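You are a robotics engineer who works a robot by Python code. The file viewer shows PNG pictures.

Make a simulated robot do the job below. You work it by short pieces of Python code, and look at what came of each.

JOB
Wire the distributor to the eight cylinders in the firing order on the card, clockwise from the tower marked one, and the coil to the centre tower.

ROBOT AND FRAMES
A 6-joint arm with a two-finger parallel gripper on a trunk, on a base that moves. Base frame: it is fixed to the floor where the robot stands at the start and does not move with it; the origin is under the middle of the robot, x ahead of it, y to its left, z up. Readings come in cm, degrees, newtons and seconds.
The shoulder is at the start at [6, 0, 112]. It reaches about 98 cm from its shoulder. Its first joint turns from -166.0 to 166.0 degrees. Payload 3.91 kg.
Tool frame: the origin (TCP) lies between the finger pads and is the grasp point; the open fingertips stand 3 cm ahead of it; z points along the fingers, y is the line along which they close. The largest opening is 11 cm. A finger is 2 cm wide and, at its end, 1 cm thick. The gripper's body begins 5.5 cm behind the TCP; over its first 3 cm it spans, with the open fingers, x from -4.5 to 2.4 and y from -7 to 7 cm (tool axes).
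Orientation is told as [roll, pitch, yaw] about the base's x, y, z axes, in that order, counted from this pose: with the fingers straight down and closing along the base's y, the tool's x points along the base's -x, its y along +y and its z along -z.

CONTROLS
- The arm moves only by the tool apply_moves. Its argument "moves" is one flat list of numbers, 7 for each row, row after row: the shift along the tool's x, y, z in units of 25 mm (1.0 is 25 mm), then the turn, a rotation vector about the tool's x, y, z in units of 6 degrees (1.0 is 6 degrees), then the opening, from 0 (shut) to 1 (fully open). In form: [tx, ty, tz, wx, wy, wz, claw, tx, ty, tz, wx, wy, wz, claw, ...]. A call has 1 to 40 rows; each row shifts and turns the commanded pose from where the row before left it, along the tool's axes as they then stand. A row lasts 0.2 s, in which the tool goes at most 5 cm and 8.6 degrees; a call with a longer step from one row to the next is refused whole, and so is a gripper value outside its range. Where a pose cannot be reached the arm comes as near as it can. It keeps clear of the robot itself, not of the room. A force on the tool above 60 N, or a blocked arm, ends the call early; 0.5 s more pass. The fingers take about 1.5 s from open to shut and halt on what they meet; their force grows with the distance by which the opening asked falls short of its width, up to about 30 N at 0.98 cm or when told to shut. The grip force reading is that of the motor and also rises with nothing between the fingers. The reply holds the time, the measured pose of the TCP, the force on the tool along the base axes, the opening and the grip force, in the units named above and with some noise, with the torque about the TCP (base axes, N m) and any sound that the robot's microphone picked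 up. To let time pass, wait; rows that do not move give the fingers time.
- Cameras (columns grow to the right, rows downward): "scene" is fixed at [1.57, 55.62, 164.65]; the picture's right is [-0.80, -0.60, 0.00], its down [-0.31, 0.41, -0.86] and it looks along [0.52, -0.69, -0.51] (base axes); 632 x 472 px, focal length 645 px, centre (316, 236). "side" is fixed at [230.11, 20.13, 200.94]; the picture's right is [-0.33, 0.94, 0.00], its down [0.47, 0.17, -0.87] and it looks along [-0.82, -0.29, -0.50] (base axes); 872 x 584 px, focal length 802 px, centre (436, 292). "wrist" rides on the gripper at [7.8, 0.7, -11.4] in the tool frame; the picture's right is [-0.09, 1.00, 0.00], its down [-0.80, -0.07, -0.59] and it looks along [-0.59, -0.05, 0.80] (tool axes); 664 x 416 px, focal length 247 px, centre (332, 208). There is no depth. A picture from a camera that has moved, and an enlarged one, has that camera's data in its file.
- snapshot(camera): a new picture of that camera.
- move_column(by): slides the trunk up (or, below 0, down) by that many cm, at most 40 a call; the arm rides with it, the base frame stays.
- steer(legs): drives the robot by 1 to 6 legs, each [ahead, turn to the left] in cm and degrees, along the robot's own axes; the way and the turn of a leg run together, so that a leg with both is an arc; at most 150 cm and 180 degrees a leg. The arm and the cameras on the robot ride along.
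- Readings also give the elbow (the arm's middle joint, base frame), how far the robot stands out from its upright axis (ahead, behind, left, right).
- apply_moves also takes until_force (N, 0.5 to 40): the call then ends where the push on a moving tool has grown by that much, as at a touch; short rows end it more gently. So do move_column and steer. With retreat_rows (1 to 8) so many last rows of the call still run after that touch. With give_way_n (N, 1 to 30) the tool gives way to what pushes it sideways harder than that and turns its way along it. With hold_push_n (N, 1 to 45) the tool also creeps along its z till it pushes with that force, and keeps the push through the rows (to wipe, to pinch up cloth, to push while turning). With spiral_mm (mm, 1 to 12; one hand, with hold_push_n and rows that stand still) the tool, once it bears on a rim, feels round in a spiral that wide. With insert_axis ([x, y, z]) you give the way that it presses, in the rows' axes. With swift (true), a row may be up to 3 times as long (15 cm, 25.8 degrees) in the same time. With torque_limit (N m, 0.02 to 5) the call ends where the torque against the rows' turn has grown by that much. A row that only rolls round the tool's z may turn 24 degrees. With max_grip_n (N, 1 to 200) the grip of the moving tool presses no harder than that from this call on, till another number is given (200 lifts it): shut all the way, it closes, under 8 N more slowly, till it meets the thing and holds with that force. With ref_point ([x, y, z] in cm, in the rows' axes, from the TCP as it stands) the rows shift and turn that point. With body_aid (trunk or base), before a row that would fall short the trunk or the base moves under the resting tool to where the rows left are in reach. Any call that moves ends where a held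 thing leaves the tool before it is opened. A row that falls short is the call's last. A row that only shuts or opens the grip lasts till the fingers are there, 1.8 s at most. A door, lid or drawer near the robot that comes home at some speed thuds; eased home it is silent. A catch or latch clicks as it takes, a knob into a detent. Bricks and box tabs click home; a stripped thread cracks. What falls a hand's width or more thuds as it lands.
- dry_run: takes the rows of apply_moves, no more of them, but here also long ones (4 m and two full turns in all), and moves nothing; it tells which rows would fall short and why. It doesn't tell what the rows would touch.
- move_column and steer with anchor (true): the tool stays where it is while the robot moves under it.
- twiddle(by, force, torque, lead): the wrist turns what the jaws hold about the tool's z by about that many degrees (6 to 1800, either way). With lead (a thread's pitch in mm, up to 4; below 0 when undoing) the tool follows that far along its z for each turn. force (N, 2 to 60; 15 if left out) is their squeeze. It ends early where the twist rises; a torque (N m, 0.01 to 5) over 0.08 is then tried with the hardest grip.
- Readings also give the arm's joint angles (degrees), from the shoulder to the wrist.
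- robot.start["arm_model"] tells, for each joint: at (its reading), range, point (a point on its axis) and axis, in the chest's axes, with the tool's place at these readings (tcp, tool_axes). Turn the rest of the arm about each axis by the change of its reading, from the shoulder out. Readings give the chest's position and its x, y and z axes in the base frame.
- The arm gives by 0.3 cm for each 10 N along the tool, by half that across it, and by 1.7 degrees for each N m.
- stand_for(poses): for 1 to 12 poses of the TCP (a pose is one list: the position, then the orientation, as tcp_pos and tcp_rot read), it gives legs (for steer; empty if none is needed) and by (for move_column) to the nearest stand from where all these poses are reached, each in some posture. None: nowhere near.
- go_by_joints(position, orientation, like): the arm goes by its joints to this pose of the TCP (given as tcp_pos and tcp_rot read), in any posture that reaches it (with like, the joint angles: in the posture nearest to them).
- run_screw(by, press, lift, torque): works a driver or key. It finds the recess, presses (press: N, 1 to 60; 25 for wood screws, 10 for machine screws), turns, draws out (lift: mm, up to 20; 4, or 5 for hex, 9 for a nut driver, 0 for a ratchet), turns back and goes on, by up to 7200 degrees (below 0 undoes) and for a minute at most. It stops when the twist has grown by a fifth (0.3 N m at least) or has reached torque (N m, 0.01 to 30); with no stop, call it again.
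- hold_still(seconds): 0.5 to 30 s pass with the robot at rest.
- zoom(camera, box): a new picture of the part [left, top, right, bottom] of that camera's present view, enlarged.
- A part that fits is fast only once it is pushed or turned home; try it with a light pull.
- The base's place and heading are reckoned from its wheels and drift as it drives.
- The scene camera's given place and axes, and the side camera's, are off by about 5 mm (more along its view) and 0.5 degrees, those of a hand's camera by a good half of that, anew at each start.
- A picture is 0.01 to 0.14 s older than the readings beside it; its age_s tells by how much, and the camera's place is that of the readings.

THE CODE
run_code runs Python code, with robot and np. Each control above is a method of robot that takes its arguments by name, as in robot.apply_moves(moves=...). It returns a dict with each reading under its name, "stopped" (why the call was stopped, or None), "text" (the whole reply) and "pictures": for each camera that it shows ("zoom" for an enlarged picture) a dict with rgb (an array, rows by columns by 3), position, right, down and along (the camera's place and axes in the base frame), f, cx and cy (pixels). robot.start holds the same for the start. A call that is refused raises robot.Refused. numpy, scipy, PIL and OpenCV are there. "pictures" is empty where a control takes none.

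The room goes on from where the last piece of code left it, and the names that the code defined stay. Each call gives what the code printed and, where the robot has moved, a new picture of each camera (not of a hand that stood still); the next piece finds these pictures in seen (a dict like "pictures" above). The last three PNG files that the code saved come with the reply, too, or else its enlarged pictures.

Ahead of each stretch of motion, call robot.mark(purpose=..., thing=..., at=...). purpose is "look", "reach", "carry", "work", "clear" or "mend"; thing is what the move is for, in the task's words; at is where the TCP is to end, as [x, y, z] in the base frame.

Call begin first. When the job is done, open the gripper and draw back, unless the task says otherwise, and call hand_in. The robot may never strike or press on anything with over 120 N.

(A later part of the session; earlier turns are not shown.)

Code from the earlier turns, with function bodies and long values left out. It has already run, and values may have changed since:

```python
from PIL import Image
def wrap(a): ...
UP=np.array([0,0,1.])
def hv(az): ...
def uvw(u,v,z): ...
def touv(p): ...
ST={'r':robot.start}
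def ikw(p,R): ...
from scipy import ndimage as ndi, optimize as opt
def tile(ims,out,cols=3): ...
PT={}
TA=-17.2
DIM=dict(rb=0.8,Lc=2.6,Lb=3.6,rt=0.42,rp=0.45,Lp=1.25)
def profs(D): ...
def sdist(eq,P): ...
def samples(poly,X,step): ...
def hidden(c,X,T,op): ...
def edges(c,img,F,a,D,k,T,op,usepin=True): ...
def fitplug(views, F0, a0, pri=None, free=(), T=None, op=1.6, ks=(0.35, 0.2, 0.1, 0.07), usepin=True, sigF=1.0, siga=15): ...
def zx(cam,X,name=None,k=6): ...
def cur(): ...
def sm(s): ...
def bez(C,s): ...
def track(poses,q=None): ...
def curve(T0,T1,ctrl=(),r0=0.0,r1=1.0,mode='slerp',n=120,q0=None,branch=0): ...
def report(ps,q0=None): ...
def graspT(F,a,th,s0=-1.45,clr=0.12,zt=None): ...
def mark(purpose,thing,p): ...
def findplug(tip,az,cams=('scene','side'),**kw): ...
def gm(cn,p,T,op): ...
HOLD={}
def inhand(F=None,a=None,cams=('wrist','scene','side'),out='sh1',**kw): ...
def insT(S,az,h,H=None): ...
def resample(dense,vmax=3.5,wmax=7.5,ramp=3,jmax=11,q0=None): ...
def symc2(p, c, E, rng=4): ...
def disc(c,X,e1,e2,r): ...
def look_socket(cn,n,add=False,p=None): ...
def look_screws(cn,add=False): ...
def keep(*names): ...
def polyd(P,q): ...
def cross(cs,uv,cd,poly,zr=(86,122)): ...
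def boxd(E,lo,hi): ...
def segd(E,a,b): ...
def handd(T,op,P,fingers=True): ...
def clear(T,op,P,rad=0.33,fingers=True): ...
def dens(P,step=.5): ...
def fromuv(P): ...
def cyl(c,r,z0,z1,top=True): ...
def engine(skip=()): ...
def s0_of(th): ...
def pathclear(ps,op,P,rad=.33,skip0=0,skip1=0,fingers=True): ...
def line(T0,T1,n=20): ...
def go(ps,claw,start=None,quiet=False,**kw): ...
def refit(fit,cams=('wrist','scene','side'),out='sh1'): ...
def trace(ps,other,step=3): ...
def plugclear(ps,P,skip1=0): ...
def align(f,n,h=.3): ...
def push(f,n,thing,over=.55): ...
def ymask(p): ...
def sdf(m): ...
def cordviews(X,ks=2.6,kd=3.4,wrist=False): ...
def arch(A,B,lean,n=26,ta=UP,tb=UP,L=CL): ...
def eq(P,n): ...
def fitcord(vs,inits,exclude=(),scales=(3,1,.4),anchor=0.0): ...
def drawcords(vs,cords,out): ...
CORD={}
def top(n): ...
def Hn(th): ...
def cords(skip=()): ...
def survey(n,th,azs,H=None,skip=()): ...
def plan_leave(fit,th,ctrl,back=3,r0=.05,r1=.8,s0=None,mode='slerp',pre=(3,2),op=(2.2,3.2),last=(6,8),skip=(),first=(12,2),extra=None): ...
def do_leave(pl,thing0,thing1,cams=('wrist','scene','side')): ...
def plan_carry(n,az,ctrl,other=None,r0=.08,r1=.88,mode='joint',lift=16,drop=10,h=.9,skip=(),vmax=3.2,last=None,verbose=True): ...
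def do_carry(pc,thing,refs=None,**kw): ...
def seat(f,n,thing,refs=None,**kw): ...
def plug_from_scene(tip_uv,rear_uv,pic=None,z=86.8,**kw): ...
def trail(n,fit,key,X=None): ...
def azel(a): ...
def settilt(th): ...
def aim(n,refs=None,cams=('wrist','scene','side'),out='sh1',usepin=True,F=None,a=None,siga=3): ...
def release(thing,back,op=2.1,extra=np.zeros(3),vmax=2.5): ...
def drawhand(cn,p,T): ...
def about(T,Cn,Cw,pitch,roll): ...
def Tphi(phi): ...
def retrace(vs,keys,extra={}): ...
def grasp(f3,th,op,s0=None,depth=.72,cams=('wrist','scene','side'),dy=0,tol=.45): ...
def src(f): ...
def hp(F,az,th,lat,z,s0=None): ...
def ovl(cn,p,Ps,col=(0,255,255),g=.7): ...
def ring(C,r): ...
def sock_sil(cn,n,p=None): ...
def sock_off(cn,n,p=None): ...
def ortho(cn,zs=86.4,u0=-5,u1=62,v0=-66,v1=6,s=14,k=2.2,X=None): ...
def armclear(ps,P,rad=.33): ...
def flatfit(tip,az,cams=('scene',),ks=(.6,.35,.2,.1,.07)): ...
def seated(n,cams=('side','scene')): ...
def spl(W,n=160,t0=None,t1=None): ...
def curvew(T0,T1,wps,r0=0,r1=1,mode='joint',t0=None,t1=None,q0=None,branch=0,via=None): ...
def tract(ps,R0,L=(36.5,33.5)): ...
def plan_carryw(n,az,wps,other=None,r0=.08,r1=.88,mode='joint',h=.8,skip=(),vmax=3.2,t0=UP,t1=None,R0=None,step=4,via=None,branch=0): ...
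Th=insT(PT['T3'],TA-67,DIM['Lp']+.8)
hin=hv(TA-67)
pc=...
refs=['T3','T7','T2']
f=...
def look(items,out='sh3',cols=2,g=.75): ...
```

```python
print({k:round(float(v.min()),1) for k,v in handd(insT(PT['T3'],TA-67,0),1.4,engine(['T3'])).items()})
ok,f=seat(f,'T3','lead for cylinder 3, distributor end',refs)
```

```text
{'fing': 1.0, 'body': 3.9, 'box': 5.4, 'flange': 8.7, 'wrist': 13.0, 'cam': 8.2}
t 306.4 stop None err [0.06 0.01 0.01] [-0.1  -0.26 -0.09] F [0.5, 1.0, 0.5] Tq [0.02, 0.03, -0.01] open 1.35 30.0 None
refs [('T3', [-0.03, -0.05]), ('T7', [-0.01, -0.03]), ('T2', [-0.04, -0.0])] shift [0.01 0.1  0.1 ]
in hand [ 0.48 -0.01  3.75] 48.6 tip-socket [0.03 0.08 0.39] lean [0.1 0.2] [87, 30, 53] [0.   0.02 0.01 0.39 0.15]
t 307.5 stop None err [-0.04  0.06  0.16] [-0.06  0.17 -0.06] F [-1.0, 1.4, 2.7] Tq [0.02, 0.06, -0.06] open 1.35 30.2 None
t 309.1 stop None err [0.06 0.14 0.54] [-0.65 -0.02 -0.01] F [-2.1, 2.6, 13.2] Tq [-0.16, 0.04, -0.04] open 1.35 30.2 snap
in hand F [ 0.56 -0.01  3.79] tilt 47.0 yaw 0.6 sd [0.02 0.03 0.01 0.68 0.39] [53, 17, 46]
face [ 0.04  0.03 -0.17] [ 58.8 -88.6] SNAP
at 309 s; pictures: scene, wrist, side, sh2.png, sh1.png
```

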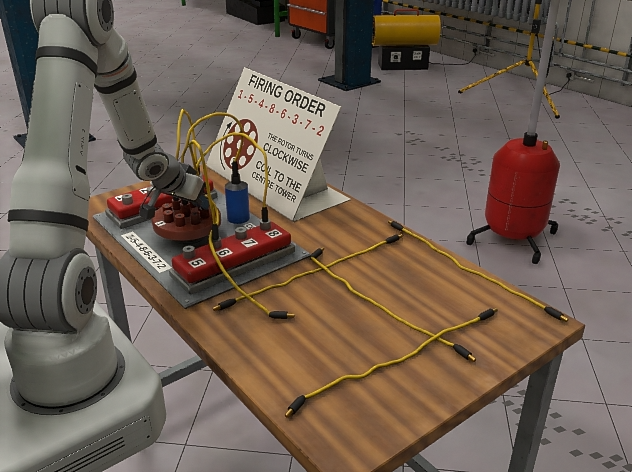

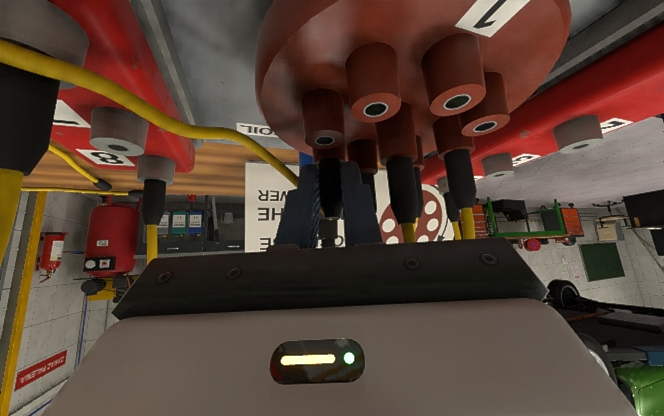

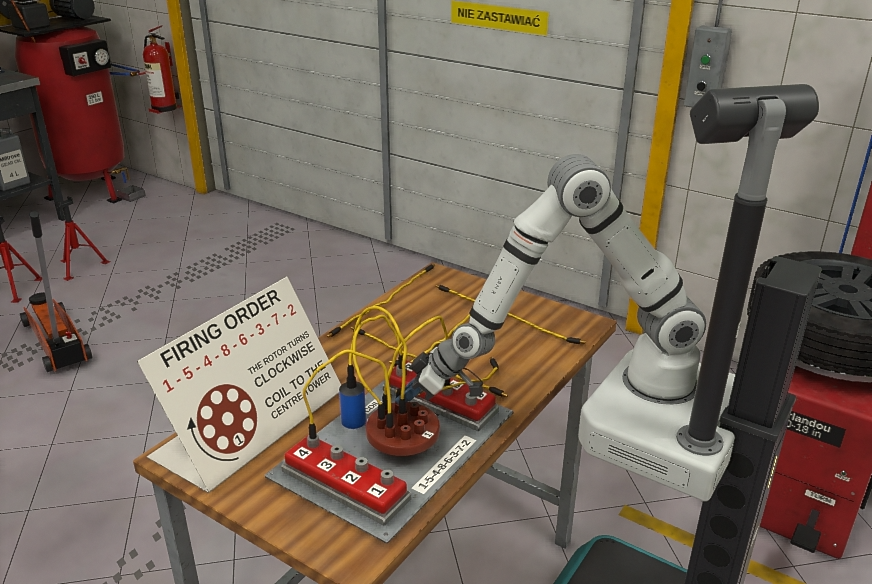

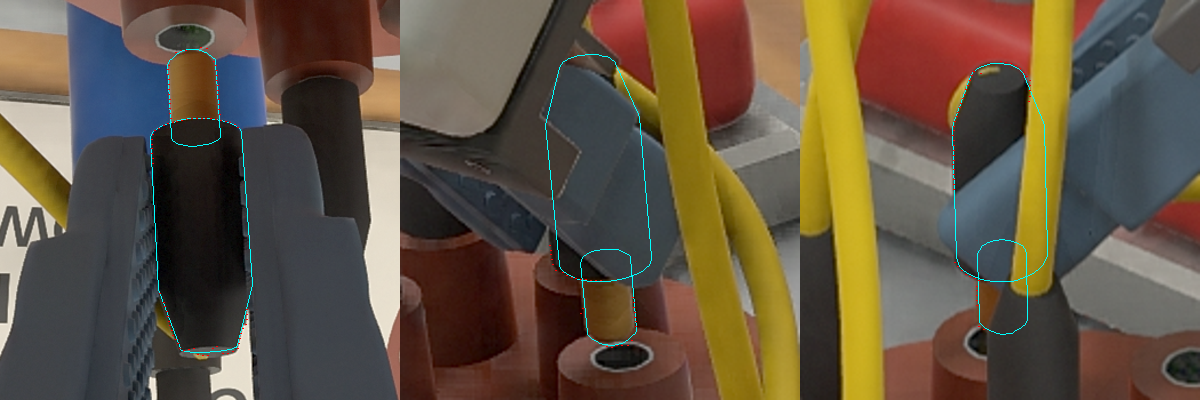

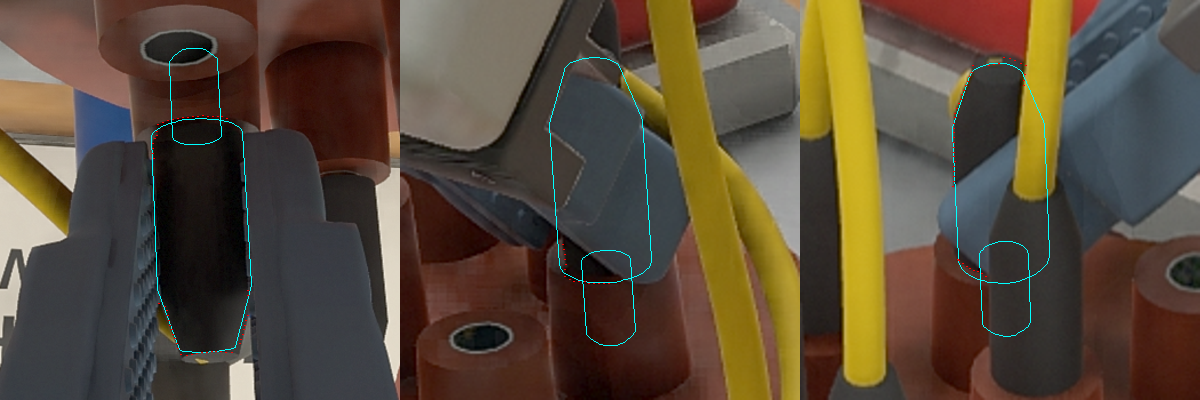

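```python
S_=robot.snapshot(camera='scene')['pictures']['scene']
fit=plug_from_scene((294,316),(269,314),pic=S_)
CORD['3']=eq(np.vstack([top('T3'),fromuv(np.array([(70,-21,96.5),(67,-20,94),(63,-16.5,93.5),(59,-13.9,94),(53,-13,92),(46,-14,89.5)])),fit['F']-fit['a']*3.5]),26)
vs=cordviews(uvw(60,-18,98),ks=2.2,kd=3,wrist=True);retrace(vs,['3']);drawcords(vs,CORD,'sh2')
for th in (30,35,40,45,50):
    Tg=graspT(fit['F'],fit['a'],th,s0_of(th));o=handd(Tg,2.8,dens(CORD['3'])[:-3]);s=ikw(*Tg);print(th,{k:round(float(v.min())-.33,1) for k,v in o.items()},'eng',clear(Tg,3,engine(),0),s[0].round(0) if s else None)
for th in (35,45): survey('c3',th,[-90,-100,-110,-120])
```

```text
F [ 66.95 -20.57  86.81] [-149.3    0.4] sd [0.01 0.01 0.01 0.34 0.35] [109, 86]
uv [ 36.   -17.25  86.81] az -132.10000000000002
3 [161] [[72.0, -20.0, 98.0], [68.0, -20.0, 95.0], [64.0, -18.0, 94.0], [60.0, -15.0, 94.0], [56.0, -13.0, 94.0], [51.0, -12.0, 93.0], [47.0, -11.0, 92.0], [43.0, -12.0, 90.0], [39.0, -14.0, 88.0]]
30 {'fing': 1.4, 'body': 2.0, 'box': 0.8, 'flange': 5.2, 'wrist': 8.7, 'cam': 10.2} eng (8.8, 'body') [ -17.   35.  139. -109.   27.  -12.]
35 {'fing': 1.2, 'body': 1.4, 'box': 0.3, 'flange': 4.4, 'wrist': 7.9, 'cam': 9.4} eng (8.1, 'body') [ -20.   36.  140. -112.   33.   -6.]
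40 {'fing': 1.1, 'body': 0.7, 'box': 0.1, 'flange': 3.6, 'wrist': 7.1, 'cam': 8.6} eng (7.3, 'body') [ -22.   38.  140. -114.   40.   -2.]
45 {'fing': 0.9, 'body': 0.0, 'box': -0.0, 'flange': 2.9, 'wrist': 6.4, 'cam': 7.8} eng (6.4, 'body') [ -25.   41.  141. -114.   46.    2.]
50 {'fing': 0.6, 'body': -0.7, 'box': -0.1, 'flange': 2.2, 'wrist': 5.8, 'cam': 7.1} eng (5.7, 'body') [ -27.   43.  141. -114.   52.    5.]
c3 35 -90 eng (2.0, 'cam') noF (2.0, 'cam') cord (4.7, 'body') [-63.  54.  84. -81.  48. 126.]
c3 35 -100 eng (2.2, 'fing') noF (2.6, 'cam') cord (5.5, 'fing') [-65.  57.  76. -71.  57. 123.]
c3 35 -110 eng (2.2, 'fing') noF (2.8, 'cam') cord (5.3, 'fing') [-65.  62.  66. -63.  66. 121.]
c3 35 -120 eng (2.2, 'fing') noF (4.2, 'body') cord (4.9, 'fing') [-65.  67.  54. -57.  76. 119.]
c3 45 -90 eng (2.2, 'fing') noF (4.1, 'cam') cord (4.7, 'body') [-61.  52.  82. -66.  43. 111.]
c3 45 -100 eng (2.2, 'fing') noF (4.6, 'cam') cord (5.6, 'fing') [-62.  55.  74. -59.  52. 112.]
c3 45 -110 eng (2.2, 'fing') noF (5.3, 'body') cord (5.3, 'fing') [-63.  59.  66. -53.  62. 113.]
c3 45 -120 eng (2.2, 'fing') noF (5.3, 'body') cord (5.0, 'fing') [-63.  64.  56. -48.  72. 114.]
at 309 s; pictures: sh1.png, sh2.png
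```

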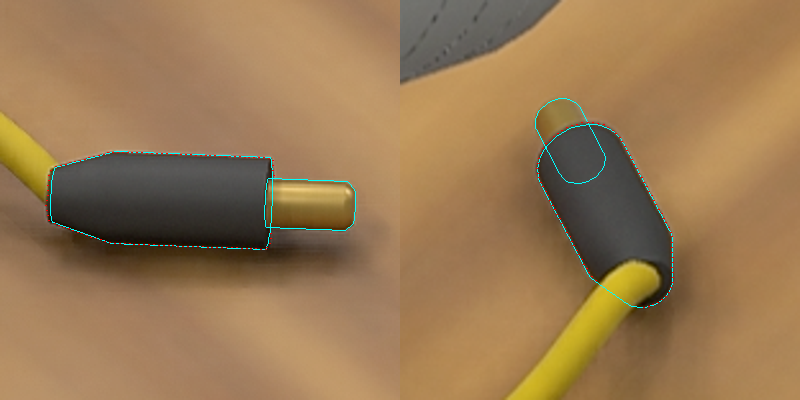

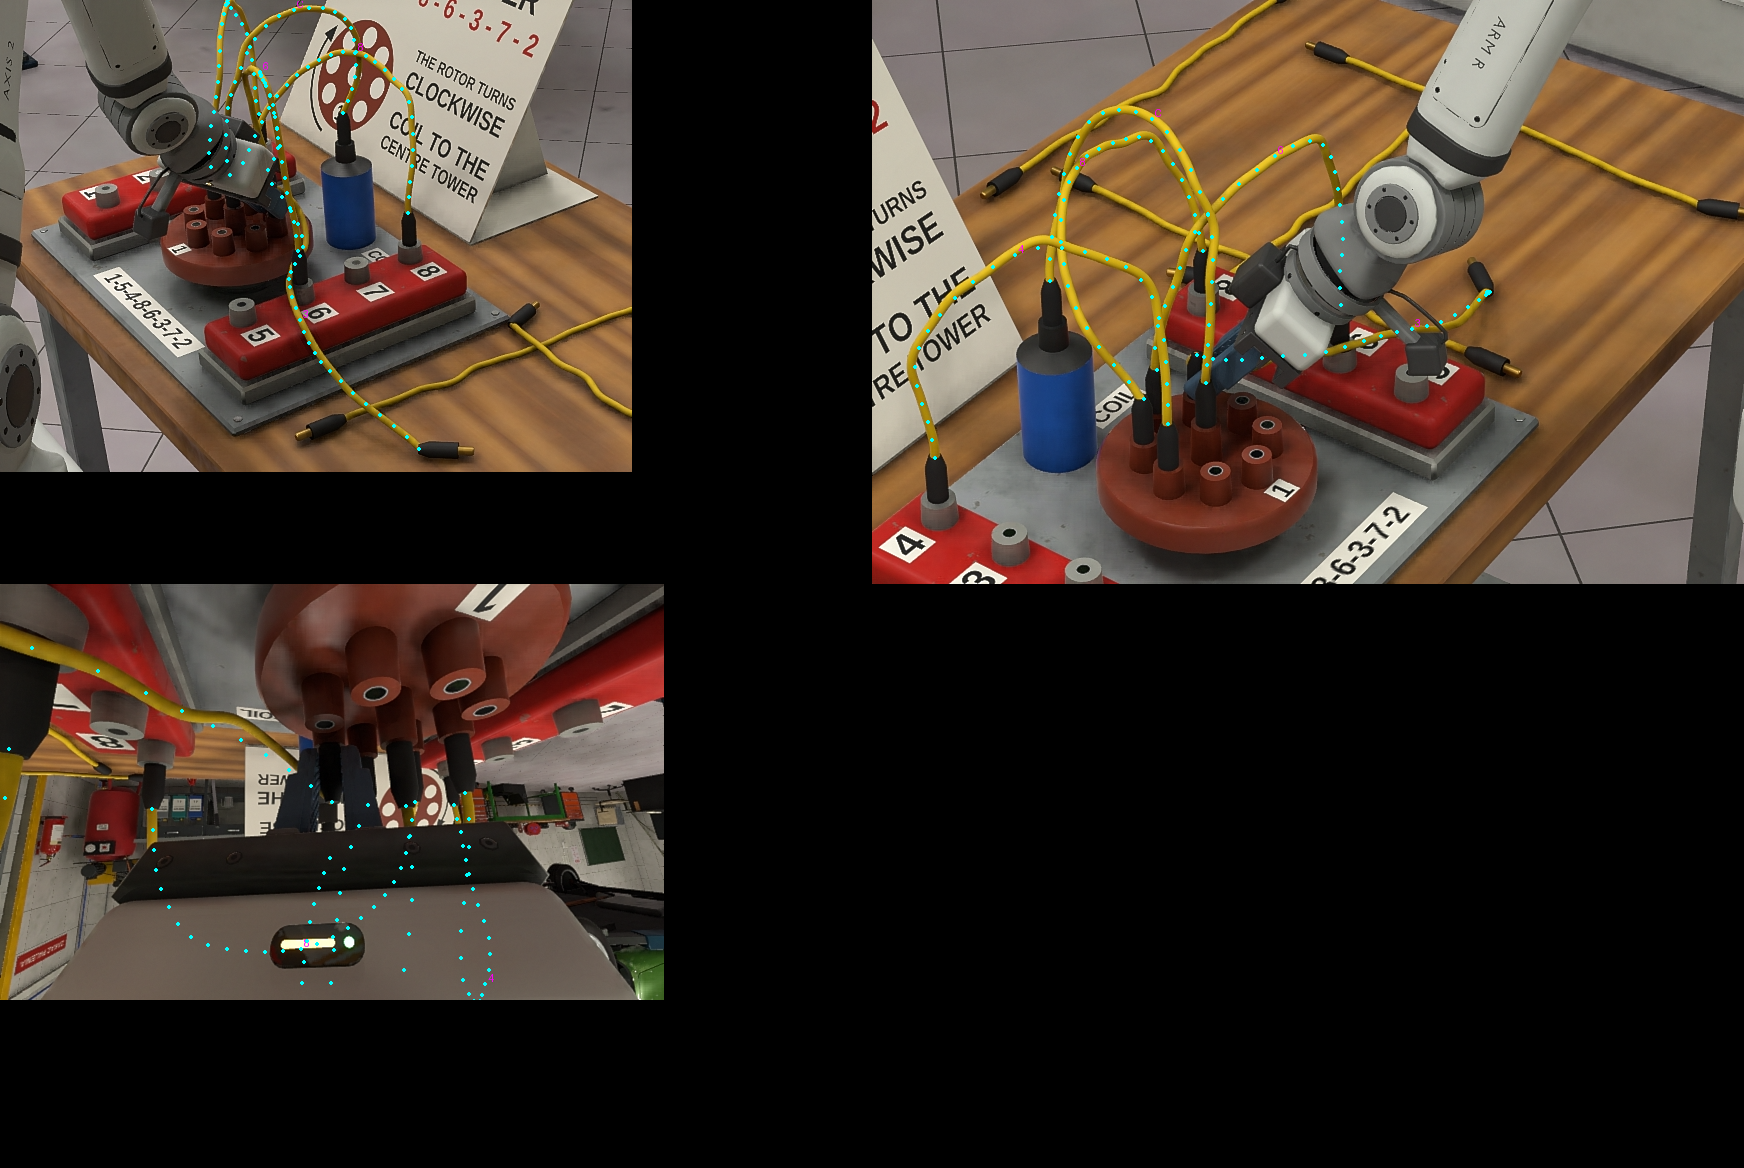

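```python
def plan_leavew(fit,th,wps,back=3,r0=.1,r1=.85,s0=None,mode='joint',pre=(2,2.5),op=(2.2,3.0),skip=(),step=3,t1=None,via=None,bdir=None,branch=0):
    Tg=graspT(fit['F'],fit['a'],th,s0_of(th) if s0 is None else s0);Tpre=(Tg[0]-Tg[1][:,2]*pre[0]+UP*pre[1],Tg[1])
    Tc=ST['cmd'];Tm=cur();Trel=(Tc[0]+(Tm[0]-Tc[0])*np.array([.5,.5,1])+UP*.08,Tc[1]);z=Trel[1][:,2] if bdir is None else -bdir;Tb=(Trel[0]-z*back,Trel[1])
    d=line(Trel,Tb,8)[:-1]+curvew(Tb,Tpre,wps,r0,r1,mode,t0=-z,t1=(-UP*.9 if t1 is None else t1),via=via,branch=branch)
    ps=resample(d);ok=report(ps)
    ops=np.array([op[0] if np.linalg.norm(p-Trel[0])<9 else op[1] for p,_ in ps])
    print('cords',pathclear(ps,ops,cords(skip),skip0=2),'engine',pathclear(ps,ops,engine(),0,skip0=2),'arm',armclear(ps,cords(skip)),armclear(ps,engine(),0),'end cords',clear(Tg,op[1],cords(skip)),'end eng',clear(Tg,op[1],engine(),0))
    Q=track(ps)
    for i in list(range(0,len(ps),step))+[len(ps)-1]:
        T=ps[i];z=azel(T[1][:,2]);print(touv(T[0]).round(0),'cam',touv(T[0]+T[1]@np.array([8.5,.7,-12.3])).round(0),'tool',round(wrap(z[0]-TA)),round(z[1]),Q[i].round(0) if Q is not None else '',clear(T,ops[i],cords(skip)),clear(T,ops[i],engine(),0))
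    return dict(Tc=Tc,Trel=Trel,Tb=Tb,ps=ps,ops=ops,Tg=Tg,th=th,fit=fit,ok=ok)
print(touv(cur()[0]))
for mode in ('joint','slerp'):
    pl=plan_leavew(fit,30,[uvw(64,-7,108),uvw(52,-7,108),uvw(41,-14,102)],back=5,r0=.05,r1=.8,mode=mode)
```

```text
[ 70.83 -17.74  97.95]
rows 28 margin 4.1 min|q5| 18.9 max dq [ 3.  4.  3. 11.  3. 11.] end [-19.  27. 140. -96.  26. -26.]
cords ((1.9, 'body'), 2) engine ((2.1, 'fing'), 2) arm (5.4, 0) (14.2, 0) end cords (0.8, 'box') end eng (8.8, 'body')
[ 71. -17.  99.] cam [ 66.  -4. 102.] tool -67 -49 [ -46.   29.  124. -127.   20.  148.] (-0.5, 'fing') (0.4, 'fing')
[ 69. -13. 104.] cam [ 63.   1. 108.] tool -68 -49 [ -49.   18.  131. -110.   19.  131.] (2.1, 'body') (4.2, 'fing')
[ 66.  -9. 107.] cam [ 60.   4. 111.] tool -74 -50 [-53.  11. 135. -88.  23.  99.] (5.0, 'body') (8.4, 'fing')
[ 62.  -6. 108.] cam [ 55.   6. 114.] tool -82 -52 [-55.   5. 139. -73.  28.  67.] (4.9, 'fing') (10.1, 'fing')
[ 58.  -6. 109.] cam [ 50.   4. 117.] tool -92 -54 [-52.   1. 142. -65.  31.  36.] (5.7, 'fing') (10.8, 'fing')
[ 53.  -7. 108.] cam [ 46.   1. 119.] tool -102 -56 [-46.   0. 143. -60.  33.   7.] (7.6, 'fing') (11.1, 'fing')
[ 49.  -9. 107.] cam [ 43.  -4. 121.] tool -114 -58 [-38.   2. 142. -57.  34. -23.] (8.3, 'body') (12.0, 'fing')
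[ 44. -12. 105.] cam [ 41. -11. 120.] tool -126 -60 [-29.   8. 140. -58.  33. -50.] (9.1, 'body') (13.7, 'body')
[ 39. -15.  98.] cam [ 38. -15. 113.] tool -132 -60 [-20.  20. 140. -78.  27. -44.] (6.2, 'fing') (12.2, 'body')
[ 38. -15.  93.] cam [ 37. -15. 108.] tool -132 -60 [-19.  27. 140. -96.  26. -26.] (2.9, 'fing') (9.8, 'body')
[ 38. -15.  93.] cam [ 37. -15. 108.] tool -132 -60 [-19.  27. 140. -96.  26. -26.] (2.9, 'fing') (9.8, 'body')
rows 31 margin 6.7 min|q5| 15.2 max dq [ 3.  5.  3. 11.  3. 11.] end [-19.  27. 140. -96.  26. -26.]
cords ((1.9, 'body'), 2) engine ((2.2, 'fing'), 2) arm (5.4, 0) (14.2, 0) end cords (0.8, 'box') end eng (8.8, 'body')
[ 71. -17.  99.] cam [ 66.  -4. 102.] tool -67 -49 [ -46.   29.  124. -127.   20.  148.] (-0.5, 'fing') (0.4, 'fing')
[ 69. -12. 104.] cam [ 63.   1. 108.] tool -67 -50 [ -49.   18.  131. -110.   18.  130.] (2.1, 'body') (4.3, 'fing')
[ 67. -10. 106.] cam [ 60.   3. 111.] tool -66 -53 [-50.  12. 134. -87.  15.  98.] (3.7, 'body') (8.1, 'fing')
[ 65.  -8. 108.] cam [ 57.   4. 113.] tool -66 -57 [-49.   7. 136. -63.  16.  65.] (5.2, 'fing') (9.0, 'fing')
[ 62.  -6. 108.] cam [ 54.   4. 116.] tool -68 -61 [-48.   3. 137. -43.  18.  32.] (5.2, 'fing') (9.8, 'fing')
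[ 58.  -6. 109.] cam [ 49.   2. 118.] tool -74 -66 [-44.   0. 138. -29.  23.  -0.] (5.6, 'fing') (10.3, 'fing')
[ 54.  -6. 108.] cam [ 45.  -2. 120.] tool -93 -70 [-39.  -0. 138. -27.  30. -28.] (7.3, 'fing') (10.6, 'fing')
[ 49.  -9. 107.] cam [ 43.  -6. 121.] tool -116 -69 [-33.   2. 138. -33.  34. -48.] (7.9, 'body') (11.6, 'fing')
[ 44. -12. 105.] cam [ 41. -12. 120.] tool -129 -64 [-27.   8. 138. -48.  34. -60.] (9.1, 'body') (13.8, 'body')
[ 39. -15.  98.] cam [ 38. -15. 113.] tool -132 -60 [-20.  19. 140. -78.  27. -44.] (6.3, 'fing') (12.3, 'body')
[ 38. -15.  93.] cam [ 37. -15. 108.] tool -132 -60 [-19.  27. 140. -96.  26. -26.] (2.9, 'fing') (9.8, 'body')
[ 38. -15.  93.] cam [ 37. -15. 108.] tool -132 -60 [-19.  27. 140. -96.  26. -26.] (2.9, 'fing') (9.8, 'body')
at 309 s; pictures: none, as the robot has not moved
```

```python
f3=do_leave(pl,'lead for cylinder 3, distributor end','lead for cylinder 3, cylinder end')
```

```text
t 310.1 stop None err [-0.04  0.01  0.04] [-0.05  0.33  0.35] F [-0.3, 1.3, -0.4] Tq [0.02, 0.01, 0.0] open 2.16 0.1 None
t 316.9 stop None err [ 0.07 -0.27  0.16] [-0.14  0.24  0.24] F [-0.1, 0.6, -0.5] Tq [0.0, 0.0, 0.05] open 2.95 0.1 None
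moved [-0.07  0.2  -0.15] F [ 66.88 -20.38  86.66] [-149.    -0.2] [118, 104, 32] [0.01 0.01 0.01 0.2  0.37]
at 317 s; pictures: scene, wrist, side, sh1.png, wz.png
```

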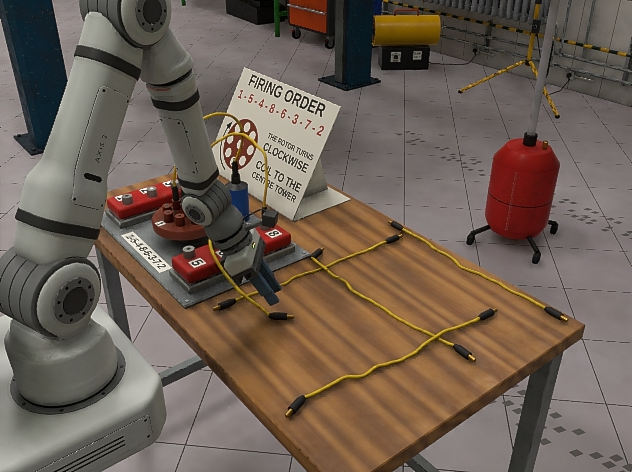

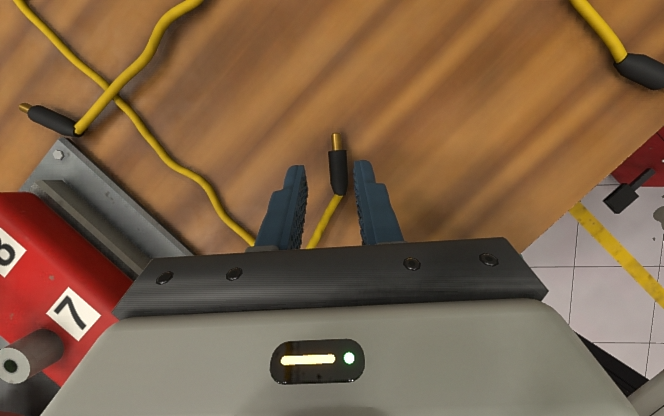

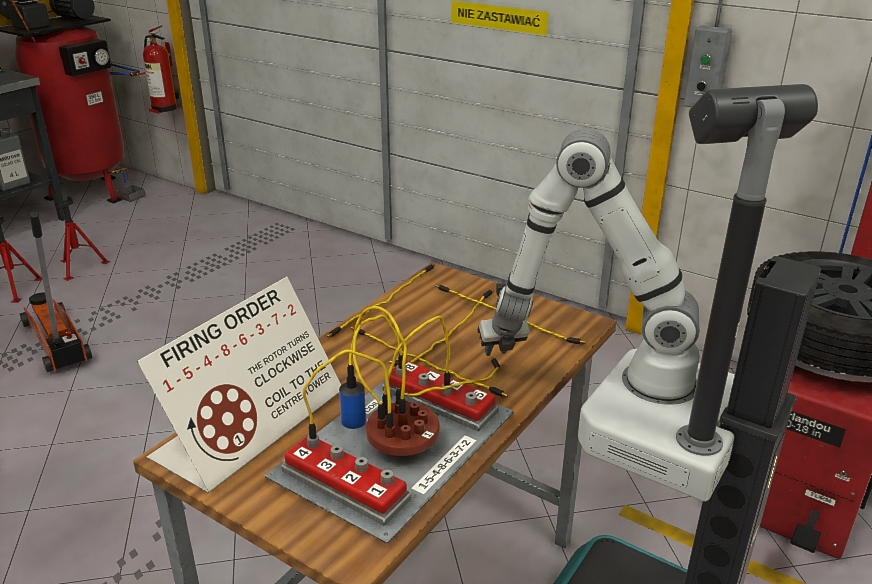

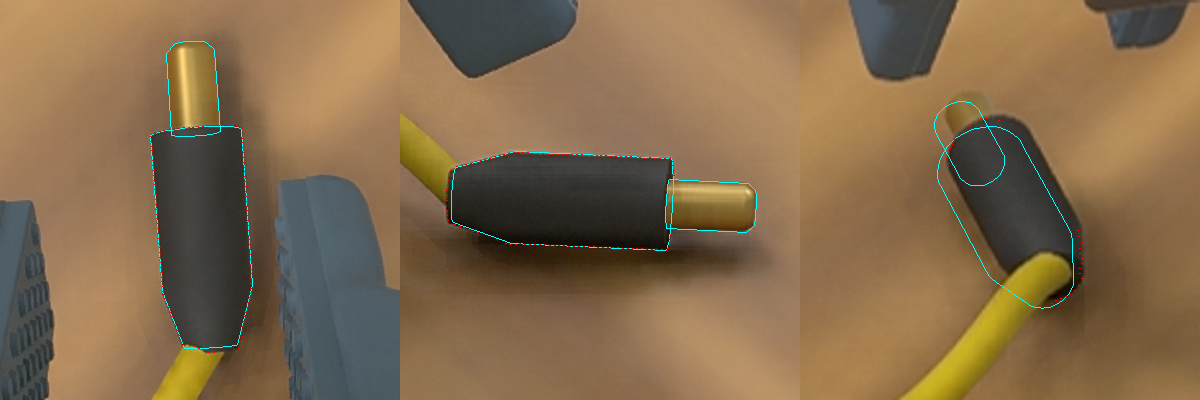

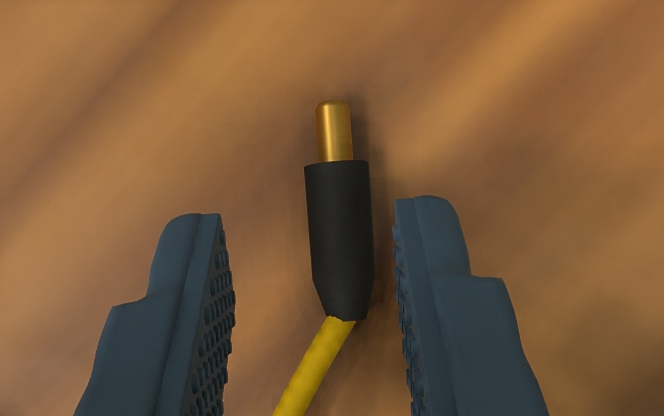

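```python
f3['F'][2]=86.8
f=grasp(f3,30,3.0,depth=.68,cams=('wrist','scene'))
if f is not None:
    settilt(np.degrees(np.arctan2(HOLD['a'][2],HOLD['a'][0]))); print(HOLD)
    Th=insT(PT['c3'],TA-110,DIM['Lp']+.8);hin=hv(TA-110);print(touv(Th[0]))
    pc=plan_carryw('c3',-110,[uvw(43,-13,99),uvw(55,-4,111),uvw(72,1,114),uvw(89,-4,110),uvw(93,-13,103)],other='T3',r0=.05,r1=.75,mode='joint',t1=hin*.3-UP*.9,skip=('3',),step=3)
```

```text
t 319.1 stop None err [-0.11  0.05  0.06] [-0.16  0.2  -0.22] F [-0.2, 0.3, -0.5] Tq [0.03, -0.01, 0.05] open 2.95 0.0 None
open 1.36 30.2 [-0.5, -0.3, -0.6]
in hand F [ 1.01 -0.02  3.51] tilt 30.5 yaw -0.1 sd [0.01 0.01 0.02 0.27 0.58] [52, 28]
moved [-0.07  0.04 -0.06] [-149.1   -0.2]
{'F': array([ 1.01, -0.  ,  3.51]), 'a': array([0.86, 0.  , 0.51])}
[ 90.92 -19.54  98.76]
rows 35 margin 3.8 min|q5| 26.6 max dq [5. 4. 6. 8. 4. 8.] end [-66.  61.  67. -67.  69. 123.]
cords ((5.1, 'fing'), 34) engine ((2.5, 'fing'), 34) plug-eng (2.8, 32) plug-cords (5.6, 34) arm (10.7, 3) (11.7, 34)
seated: eng (1.6, 'cam') cords (5.3, 'fing') [-66.  63.  67. -67.  69. 124.]
[ 36. -17.  88.] pin -132,0 tool -132,-60 q [ -17.   33.  140. -108.   27.  -14.] c (11.1, 'wrist') span 36 in tool [-10. -28. -21.]
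[ 39. -16.  94.] pin -136,2 tool -130,-58 q [-24.  22. 141. -87.  29. -25.] c (9.4, 'body') span 31 in tool [-13. -26. -14.]
[ 44. -13. 101.] pin -151,4 tool -124,-50 q [-38.  12. 143. -76.  39.  -8.] c (7.2, 'body') span 26 in tool [-18. -19.  -4.]
[ 49.  -9. 106.] pin -166,0 tool -120,-44 q [-52.   6. 143. -69.  50.  14.] c (8.7, 'body') span 24 in tool [-22. -11.   4.]
[ 54.  -6. 109.] pin -177,-11 tool -117,-38 q [-64.   5. 140. -64.  60.  38.] c (9.4, 'fing') span 23 in tool [-21.  -2.  11.]
[ 59.  -3. 111.] pin 176,-26 tool -115,-34 q [-73.   9. 133. -62.  68.  62.] c (10.7, 'fing') span 23 in tool [-17.   5.  16.]
[ 66.  -2. 112.] pin 171,-44 tool -113,-32 q [-79.  15. 124. -60.  74.  84.] c (13.1, 'fing') span 24 in tool [-9.  7. 20.]
[ 74.  -1. 111.] pin 167,-63 tool -112,-30 q [-81.  23. 113. -60.  77. 104.] c (15.2, 'fing') span 24 in tool [-3.  3. 23.]
[ 83.  -3. 110.] pin 165,-82 tool -110,-30 q [-80.  34.  96. -60.  79. 121.] c (15.1, 'fing') span 25 in tool [-2. -5. 23.]
[ 90.  -8. 106.] pin 112,-90 tool -110,-30 q [-77.  46.  79. -61.  78. 125.] c (13.5, 'fing') span 24 in tool [ -6. -13.  20.]
[ 92. -15. 100.] pin 112,-90 tool -110,-30 q [-72.  56.  69. -63.  75. 122.] c (11.3, 'fing') span 22 in tool [ -7. -18.  12.]
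[ 90. -22.  97.] pin 112,-90 tool -110,-30 q [-66.  60.  67. -66.  70. 122.] c (5.5, 'fing') span 19 in tool [ -7. -18.   4.]
[ 90. -22.  96.] pin 112,-90 tool -110,-30 q [-66.  61.  67. -67.  69. 123.] c (5.1, 'fing') span 19 in tool [ -7. -18.   3.]
at 320 s; pictures: scene, wrist, side, sh1.png
```

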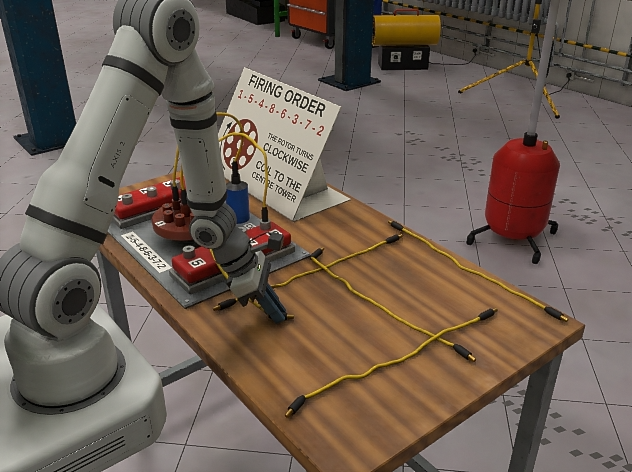

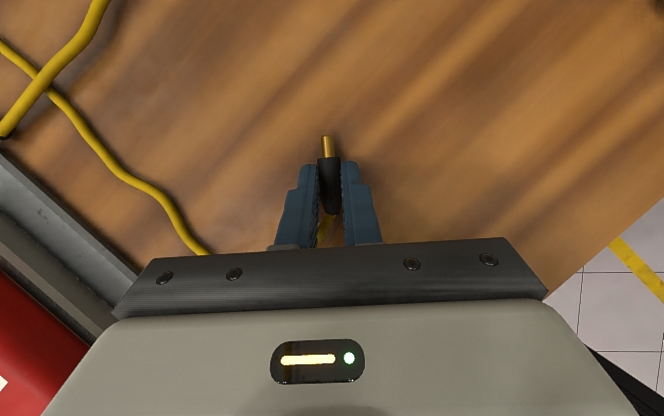

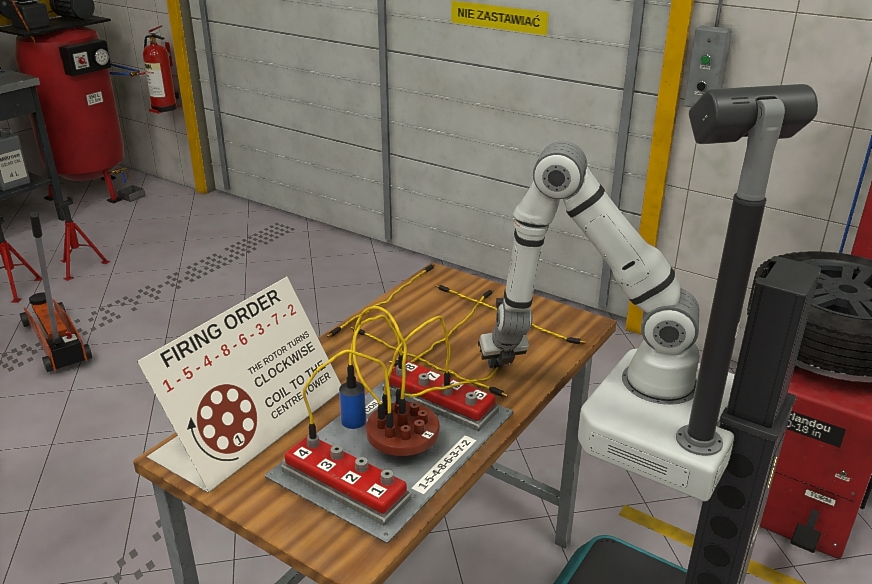

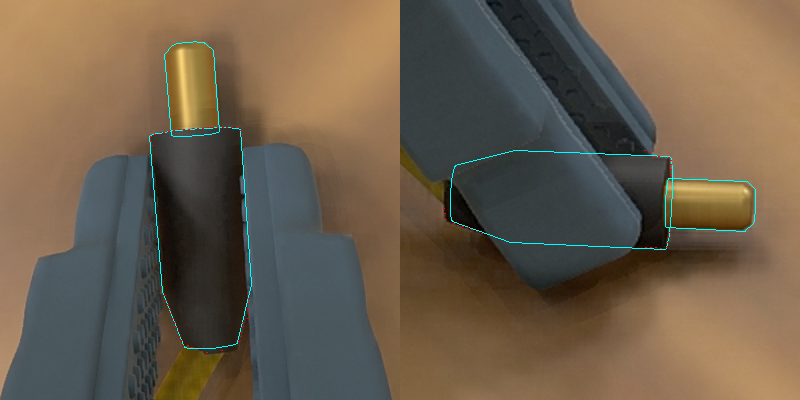

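```python
pc=plan_carryw('c3',-110,[uvw(41,-13,103),uvw(51,-5,118),uvw(68,1,122),uvw(87,-3,117),uvw(93,-13,106)],other='T3',r0=.05,r1=.8,mode='joint',t1=hin*.3-UP*.9,skip=('3',),step=3)
```

```text
rows 36 margin 4.1 min|q5| 26.2 max dq [5. 5. 5. 9. 5. 9.] end [-66.  61.  67. -67.  69. 123.]
cords ((5.1, 'fing'), 35) engine ((2.5, 'fing'), 35) plug-eng (3.1, 33) plug-cords (5.6, 35) arm (11.6, 0) (11.7, 35)
seated: eng (1.6, 'cam') cords (5.3, 'fing') [-66.  63.  67. -67.  69. 124.]
[ 36. -17.  88.] pin -132,0 tool -132,-60 q [ -17.   33.  140. -108.   27.  -14.] c (11.1, 'wrist') span 36 in tool [-10. -28. -21.]
[ 37. -16.  95.] pin -135,1 tool -130,-58 q [-20.  20. 141. -86.  28. -32.] c (11.3, 'body') span 33 in tool [-14. -27. -14.]
[ 40. -14. 104.] pin -147,4 tool -126,-52 q [-30.   6. 143. -70.  36. -29.] c (10.9, 'body') span 30 in tool [-21. -22.  -4.]
[ 44. -10. 112.] pin -161,2 tool -121,-46 q [-43.  -5. 142. -62.  50. -11.] c (12.7, 'body') span 29 in tool [-27. -11.   5.]
[ 50.  -6. 117.] pin -174,-7 tool -118,-40 q [-59.  -8. 138. -59.  64.  14.] c (13.2, 'fing') span 29 in tool [-26.   1.  13.]
[ 57.  -3. 119.] pin 178,-21 tool -115,-35 q [-71.  -3. 131. -57.  74.  41.] c (13.5, 'fing') span 30 in tool [-19.  10.  19.]
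[ 65.  -1. 120.] pin 172,-38 tool -114,-32 q [-78.   6. 121. -57.  80.  66.] c (15.4, 'fing') span 30 in tool [-8. 12. 24.]
[ 73.  -1. 119.] pin 168,-57 tool -112,-30 q [-81.  17. 108. -58.  83.  88.] c (17.8, 'fing') span 30 in tool [ 1.  7. 27.]
[ 83.  -4. 116.] pin 165,-75 tool -111,-30 q [-80.  29.  92. -59.  83. 106.] c (16.8, 'fing') span 29 in tool [ 4. -4. 26.]
[ 89.  -8. 111.] pin 164,-89 tool -110,-30 q [-77.  42.  78. -60.  81. 119.] c (13.8, 'fing') span 27 in tool [ -1. -13.  22.]
[ 92. -14. 104.] pin 112,-90 tool -110,-30 q [-73.  53.  69. -62.  77. 119.] c (12.1, 'fing') span 23 in tool [ -4. -17.  15.]
[ 91. -21.  98.] pin 112,-90 tool -110,-30 q [-67.  59.  67. -66.  71. 121.] c (6.4, 'fing') span 19 in tool [ -6. -18.   6.]
[ 90. -22.  96.] pin 112,-90 tool -110,-30 q [-66.  61.  67. -67.  69. 123.] c (5.1, 'fing') span 19 in tool [ -7. -18.   3.]
at 320 s; pictures: none, as the robot has not moved
```

```python
refs=['c3','c2']
if pc['ok']: f=do_carry(pc,'lead for cylinder 3, cylinder end',refs)
look([('scene',uvw(78,-18,103),3.2),('side',uvw(78,-18,103),4)])
```

```text
t 327.6 stop None err [ 0.17  0.25 -0.08] [ 0.31 -0.16  0.08] F [0.5, -0.7, 0.3] Tq [0.01, -0.01, -0.02] open 1.36 30.1 None
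refs [('c3', [0.06, -0.02]), ('c2', [0.05, -0.03])] shift [-0.07  0.01  0.01]
in hand [ 0.93 -0.03  3.57] 34.5 tip-socket [-0.05  0.16  0.75] lean [-3.  -2.3] [91, 56, 40] [0.01 0.01 0.01 0.31 0.27]
at 328 s; pictures: scene, wrist, side, sh1.png, sh3.png
```

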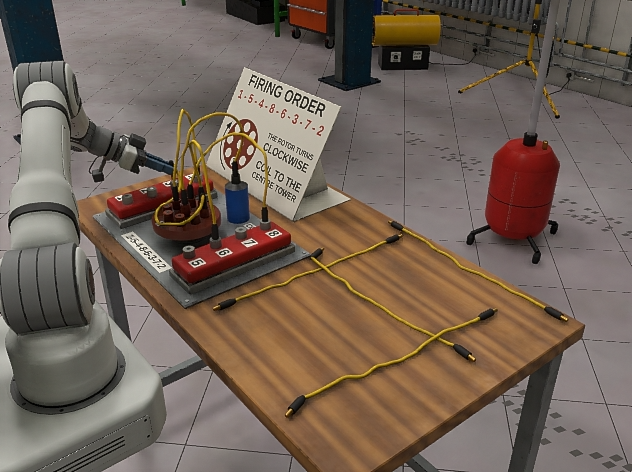

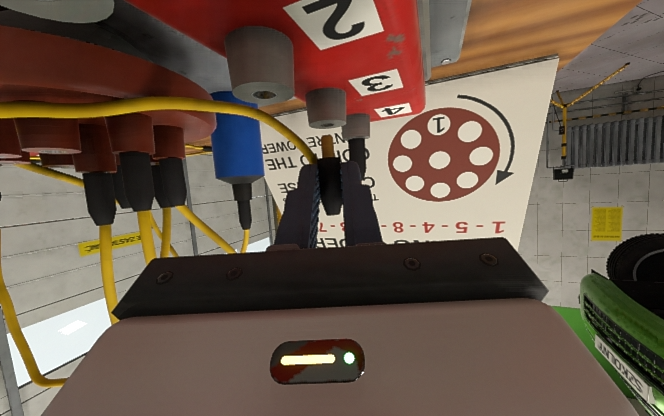

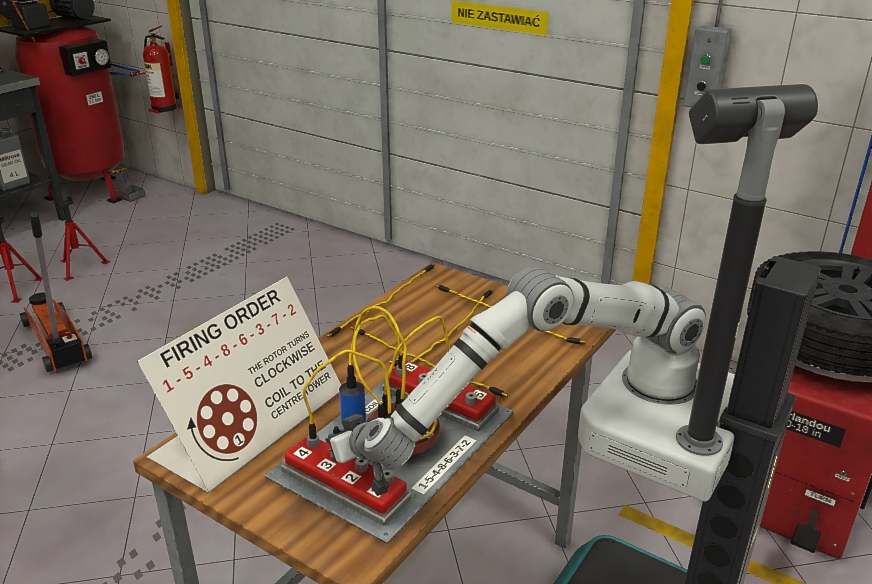

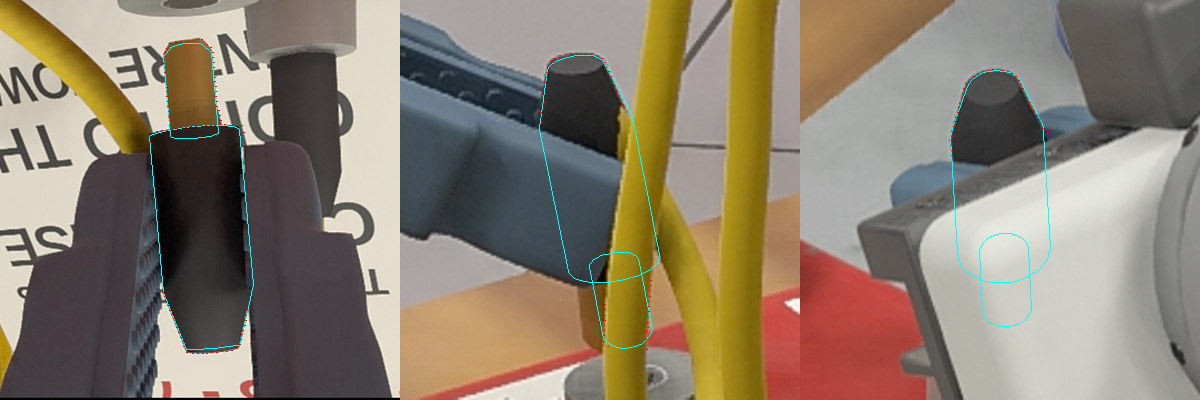

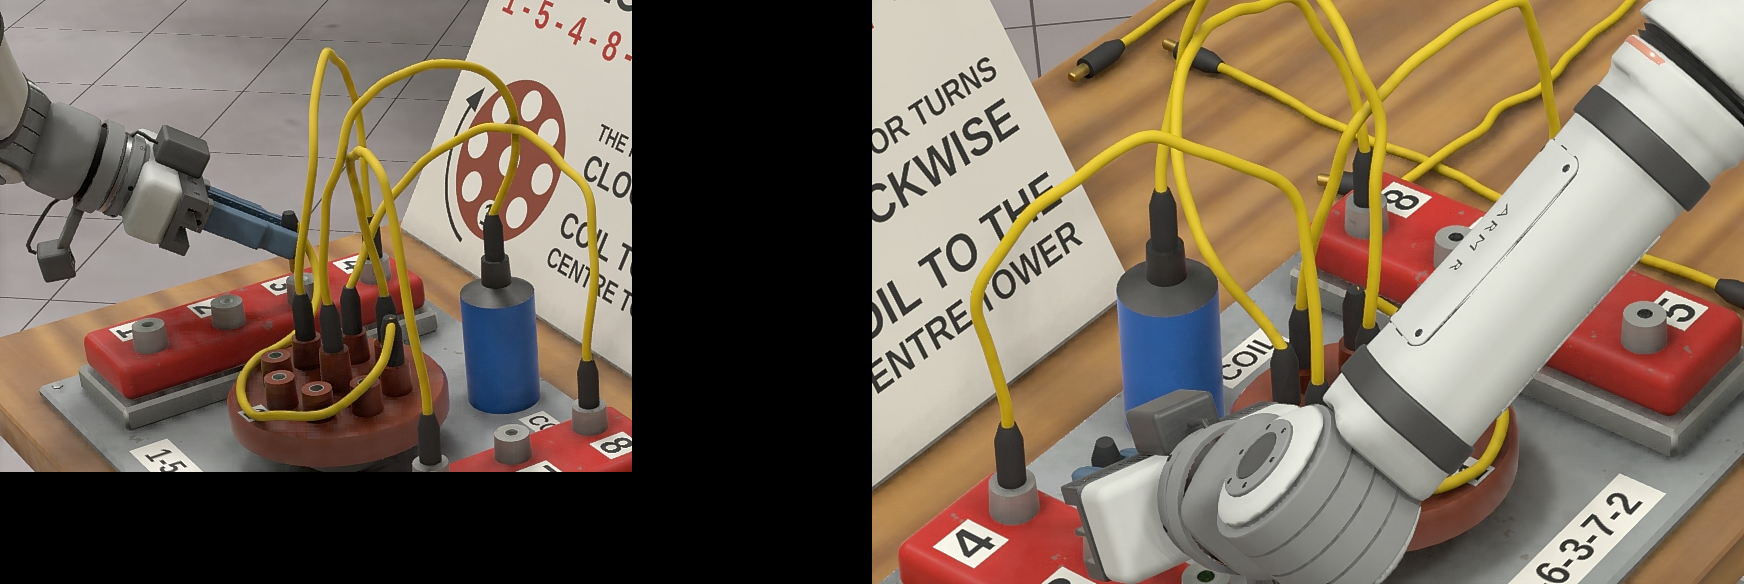

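```python
if 'edges0' not in globals(): edges0=edges
PINCAM={'on':True}
def edges(c,img,F,a,D,k,T,op,usepin=True):
    near=np.linalg.norm(F-c['position'])<40
    out=edges0(c,img,F,a,D,k,T,op,usepin and (near or PINCAM['on']))
    if near: return out
    # drop boot edge points that border a yellow cord
    y=ndi.binary_dilation(ymask({'rgb':img.astype(np.uint8)}),iterations=3);o=[]
    for part,P in out:
        if part==0 and len(P): P=P[~y[np.clip(P[:,1].astype(int),0,y.shape[0]-1),np.clip(P[:,0].astype(int),0,y.shape[1]-1)]]
        o.append((part,P))
    return o
PINCAM['on']=False
f=aim('c3',refs)
look([('scene',PT['T7'],10),('wrist',PT['c3']+UP*.5,3.5),('scene',PT['c3']+UP*1.5,10)],cols=3)
```

```text
refs [('c3', [0.06, -0.02]), ('c2', [0.05, -0.03])] shift [-0.07  0.01  0.01]
in hand [ 1.03 -0.02  3.42] 31.1 tip-socket [0.12 0.36 0.73] lean [-0.9  0.3] [97, 33, 40] [0.02 0.03 0.01 0.53 0.45]
at 328 s; pictures: sh1.png, sh3.png
```

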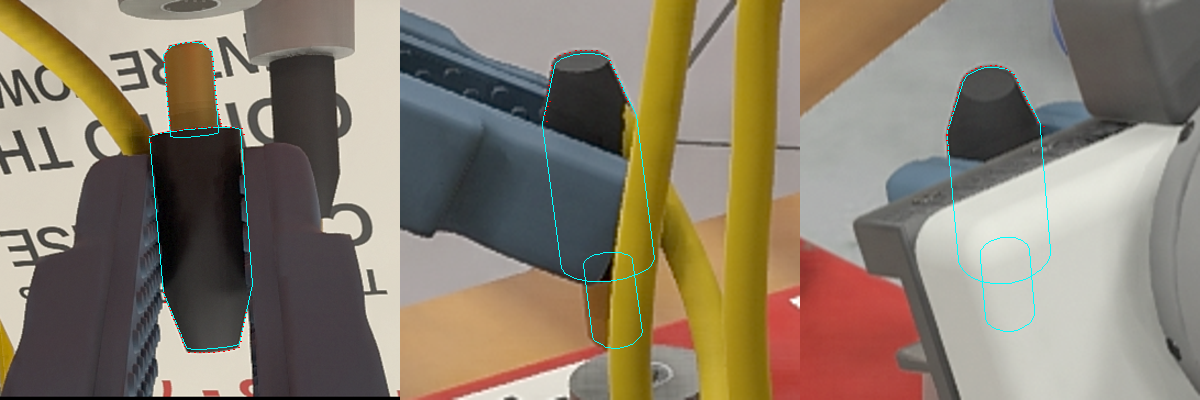

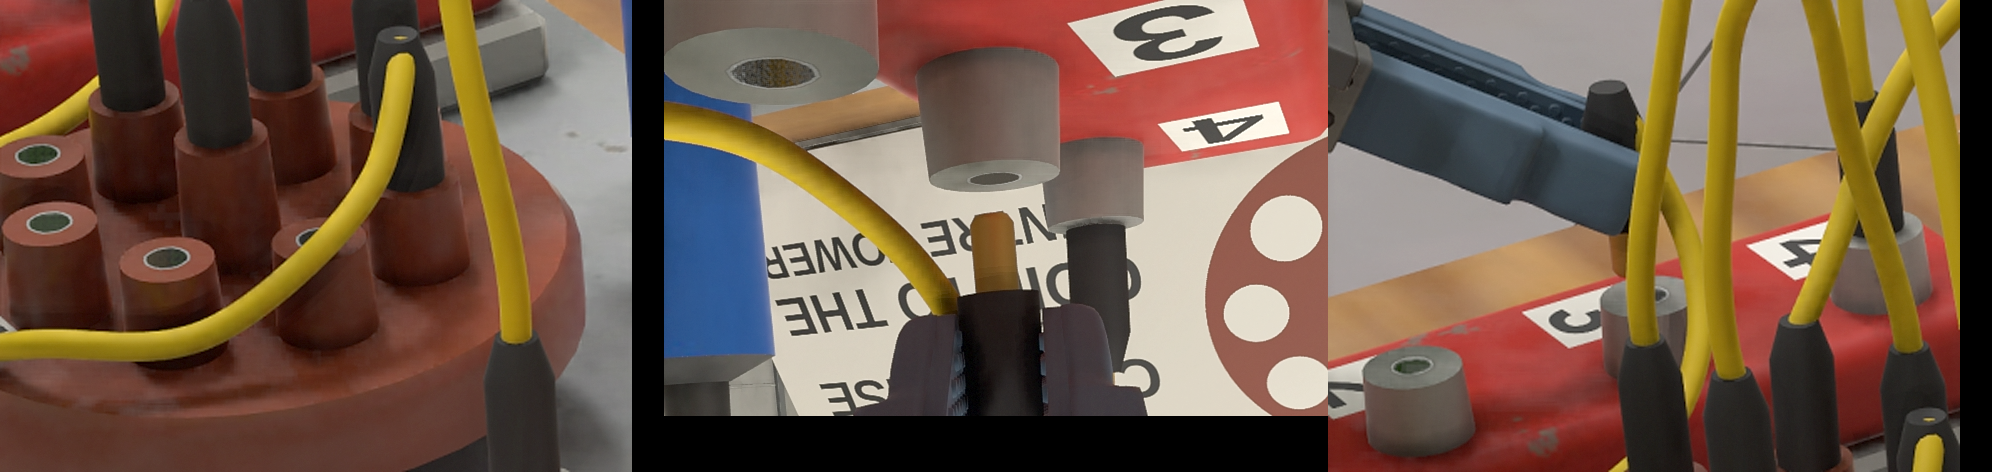

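```python
ok,f=seat(f,'c3','lead for cylinder 3, cylinder end',refs)
```

```text
t 328.6 stop None err [-0.13  0.08 -0.04] [ 0.22  0.12 -0.1 ] F [0.7, 0.7, 0.3] Tq [0.0, -0.03, -0.04] open 1.36 29.8 None
refs [] shift [0. 0. 0.]
in hand [ 1.04 -0.02  3.41] 31.1 tip-socket [-0.05  0.09  0.25] lean [0.1 0.1] [98, 36, 8] [0.01 0.01 0.01 0.35 0.3 ]
t 330.1 stop stopped in row 4: the force on the tool changed by as much as was asked; the commanded pose now lies on the row's line, as far along as the tool got err [-0.05 -0.04  0.62] [-0.3  -0.09  0.12] F [-0.9, -0.3, 1.0] Tq [-0.01, 0.04, 0.0] open 1.36 30.2 None
RESISTS EARLY
at 330 s; pictures: scene, wrist, side, sh2.png
```

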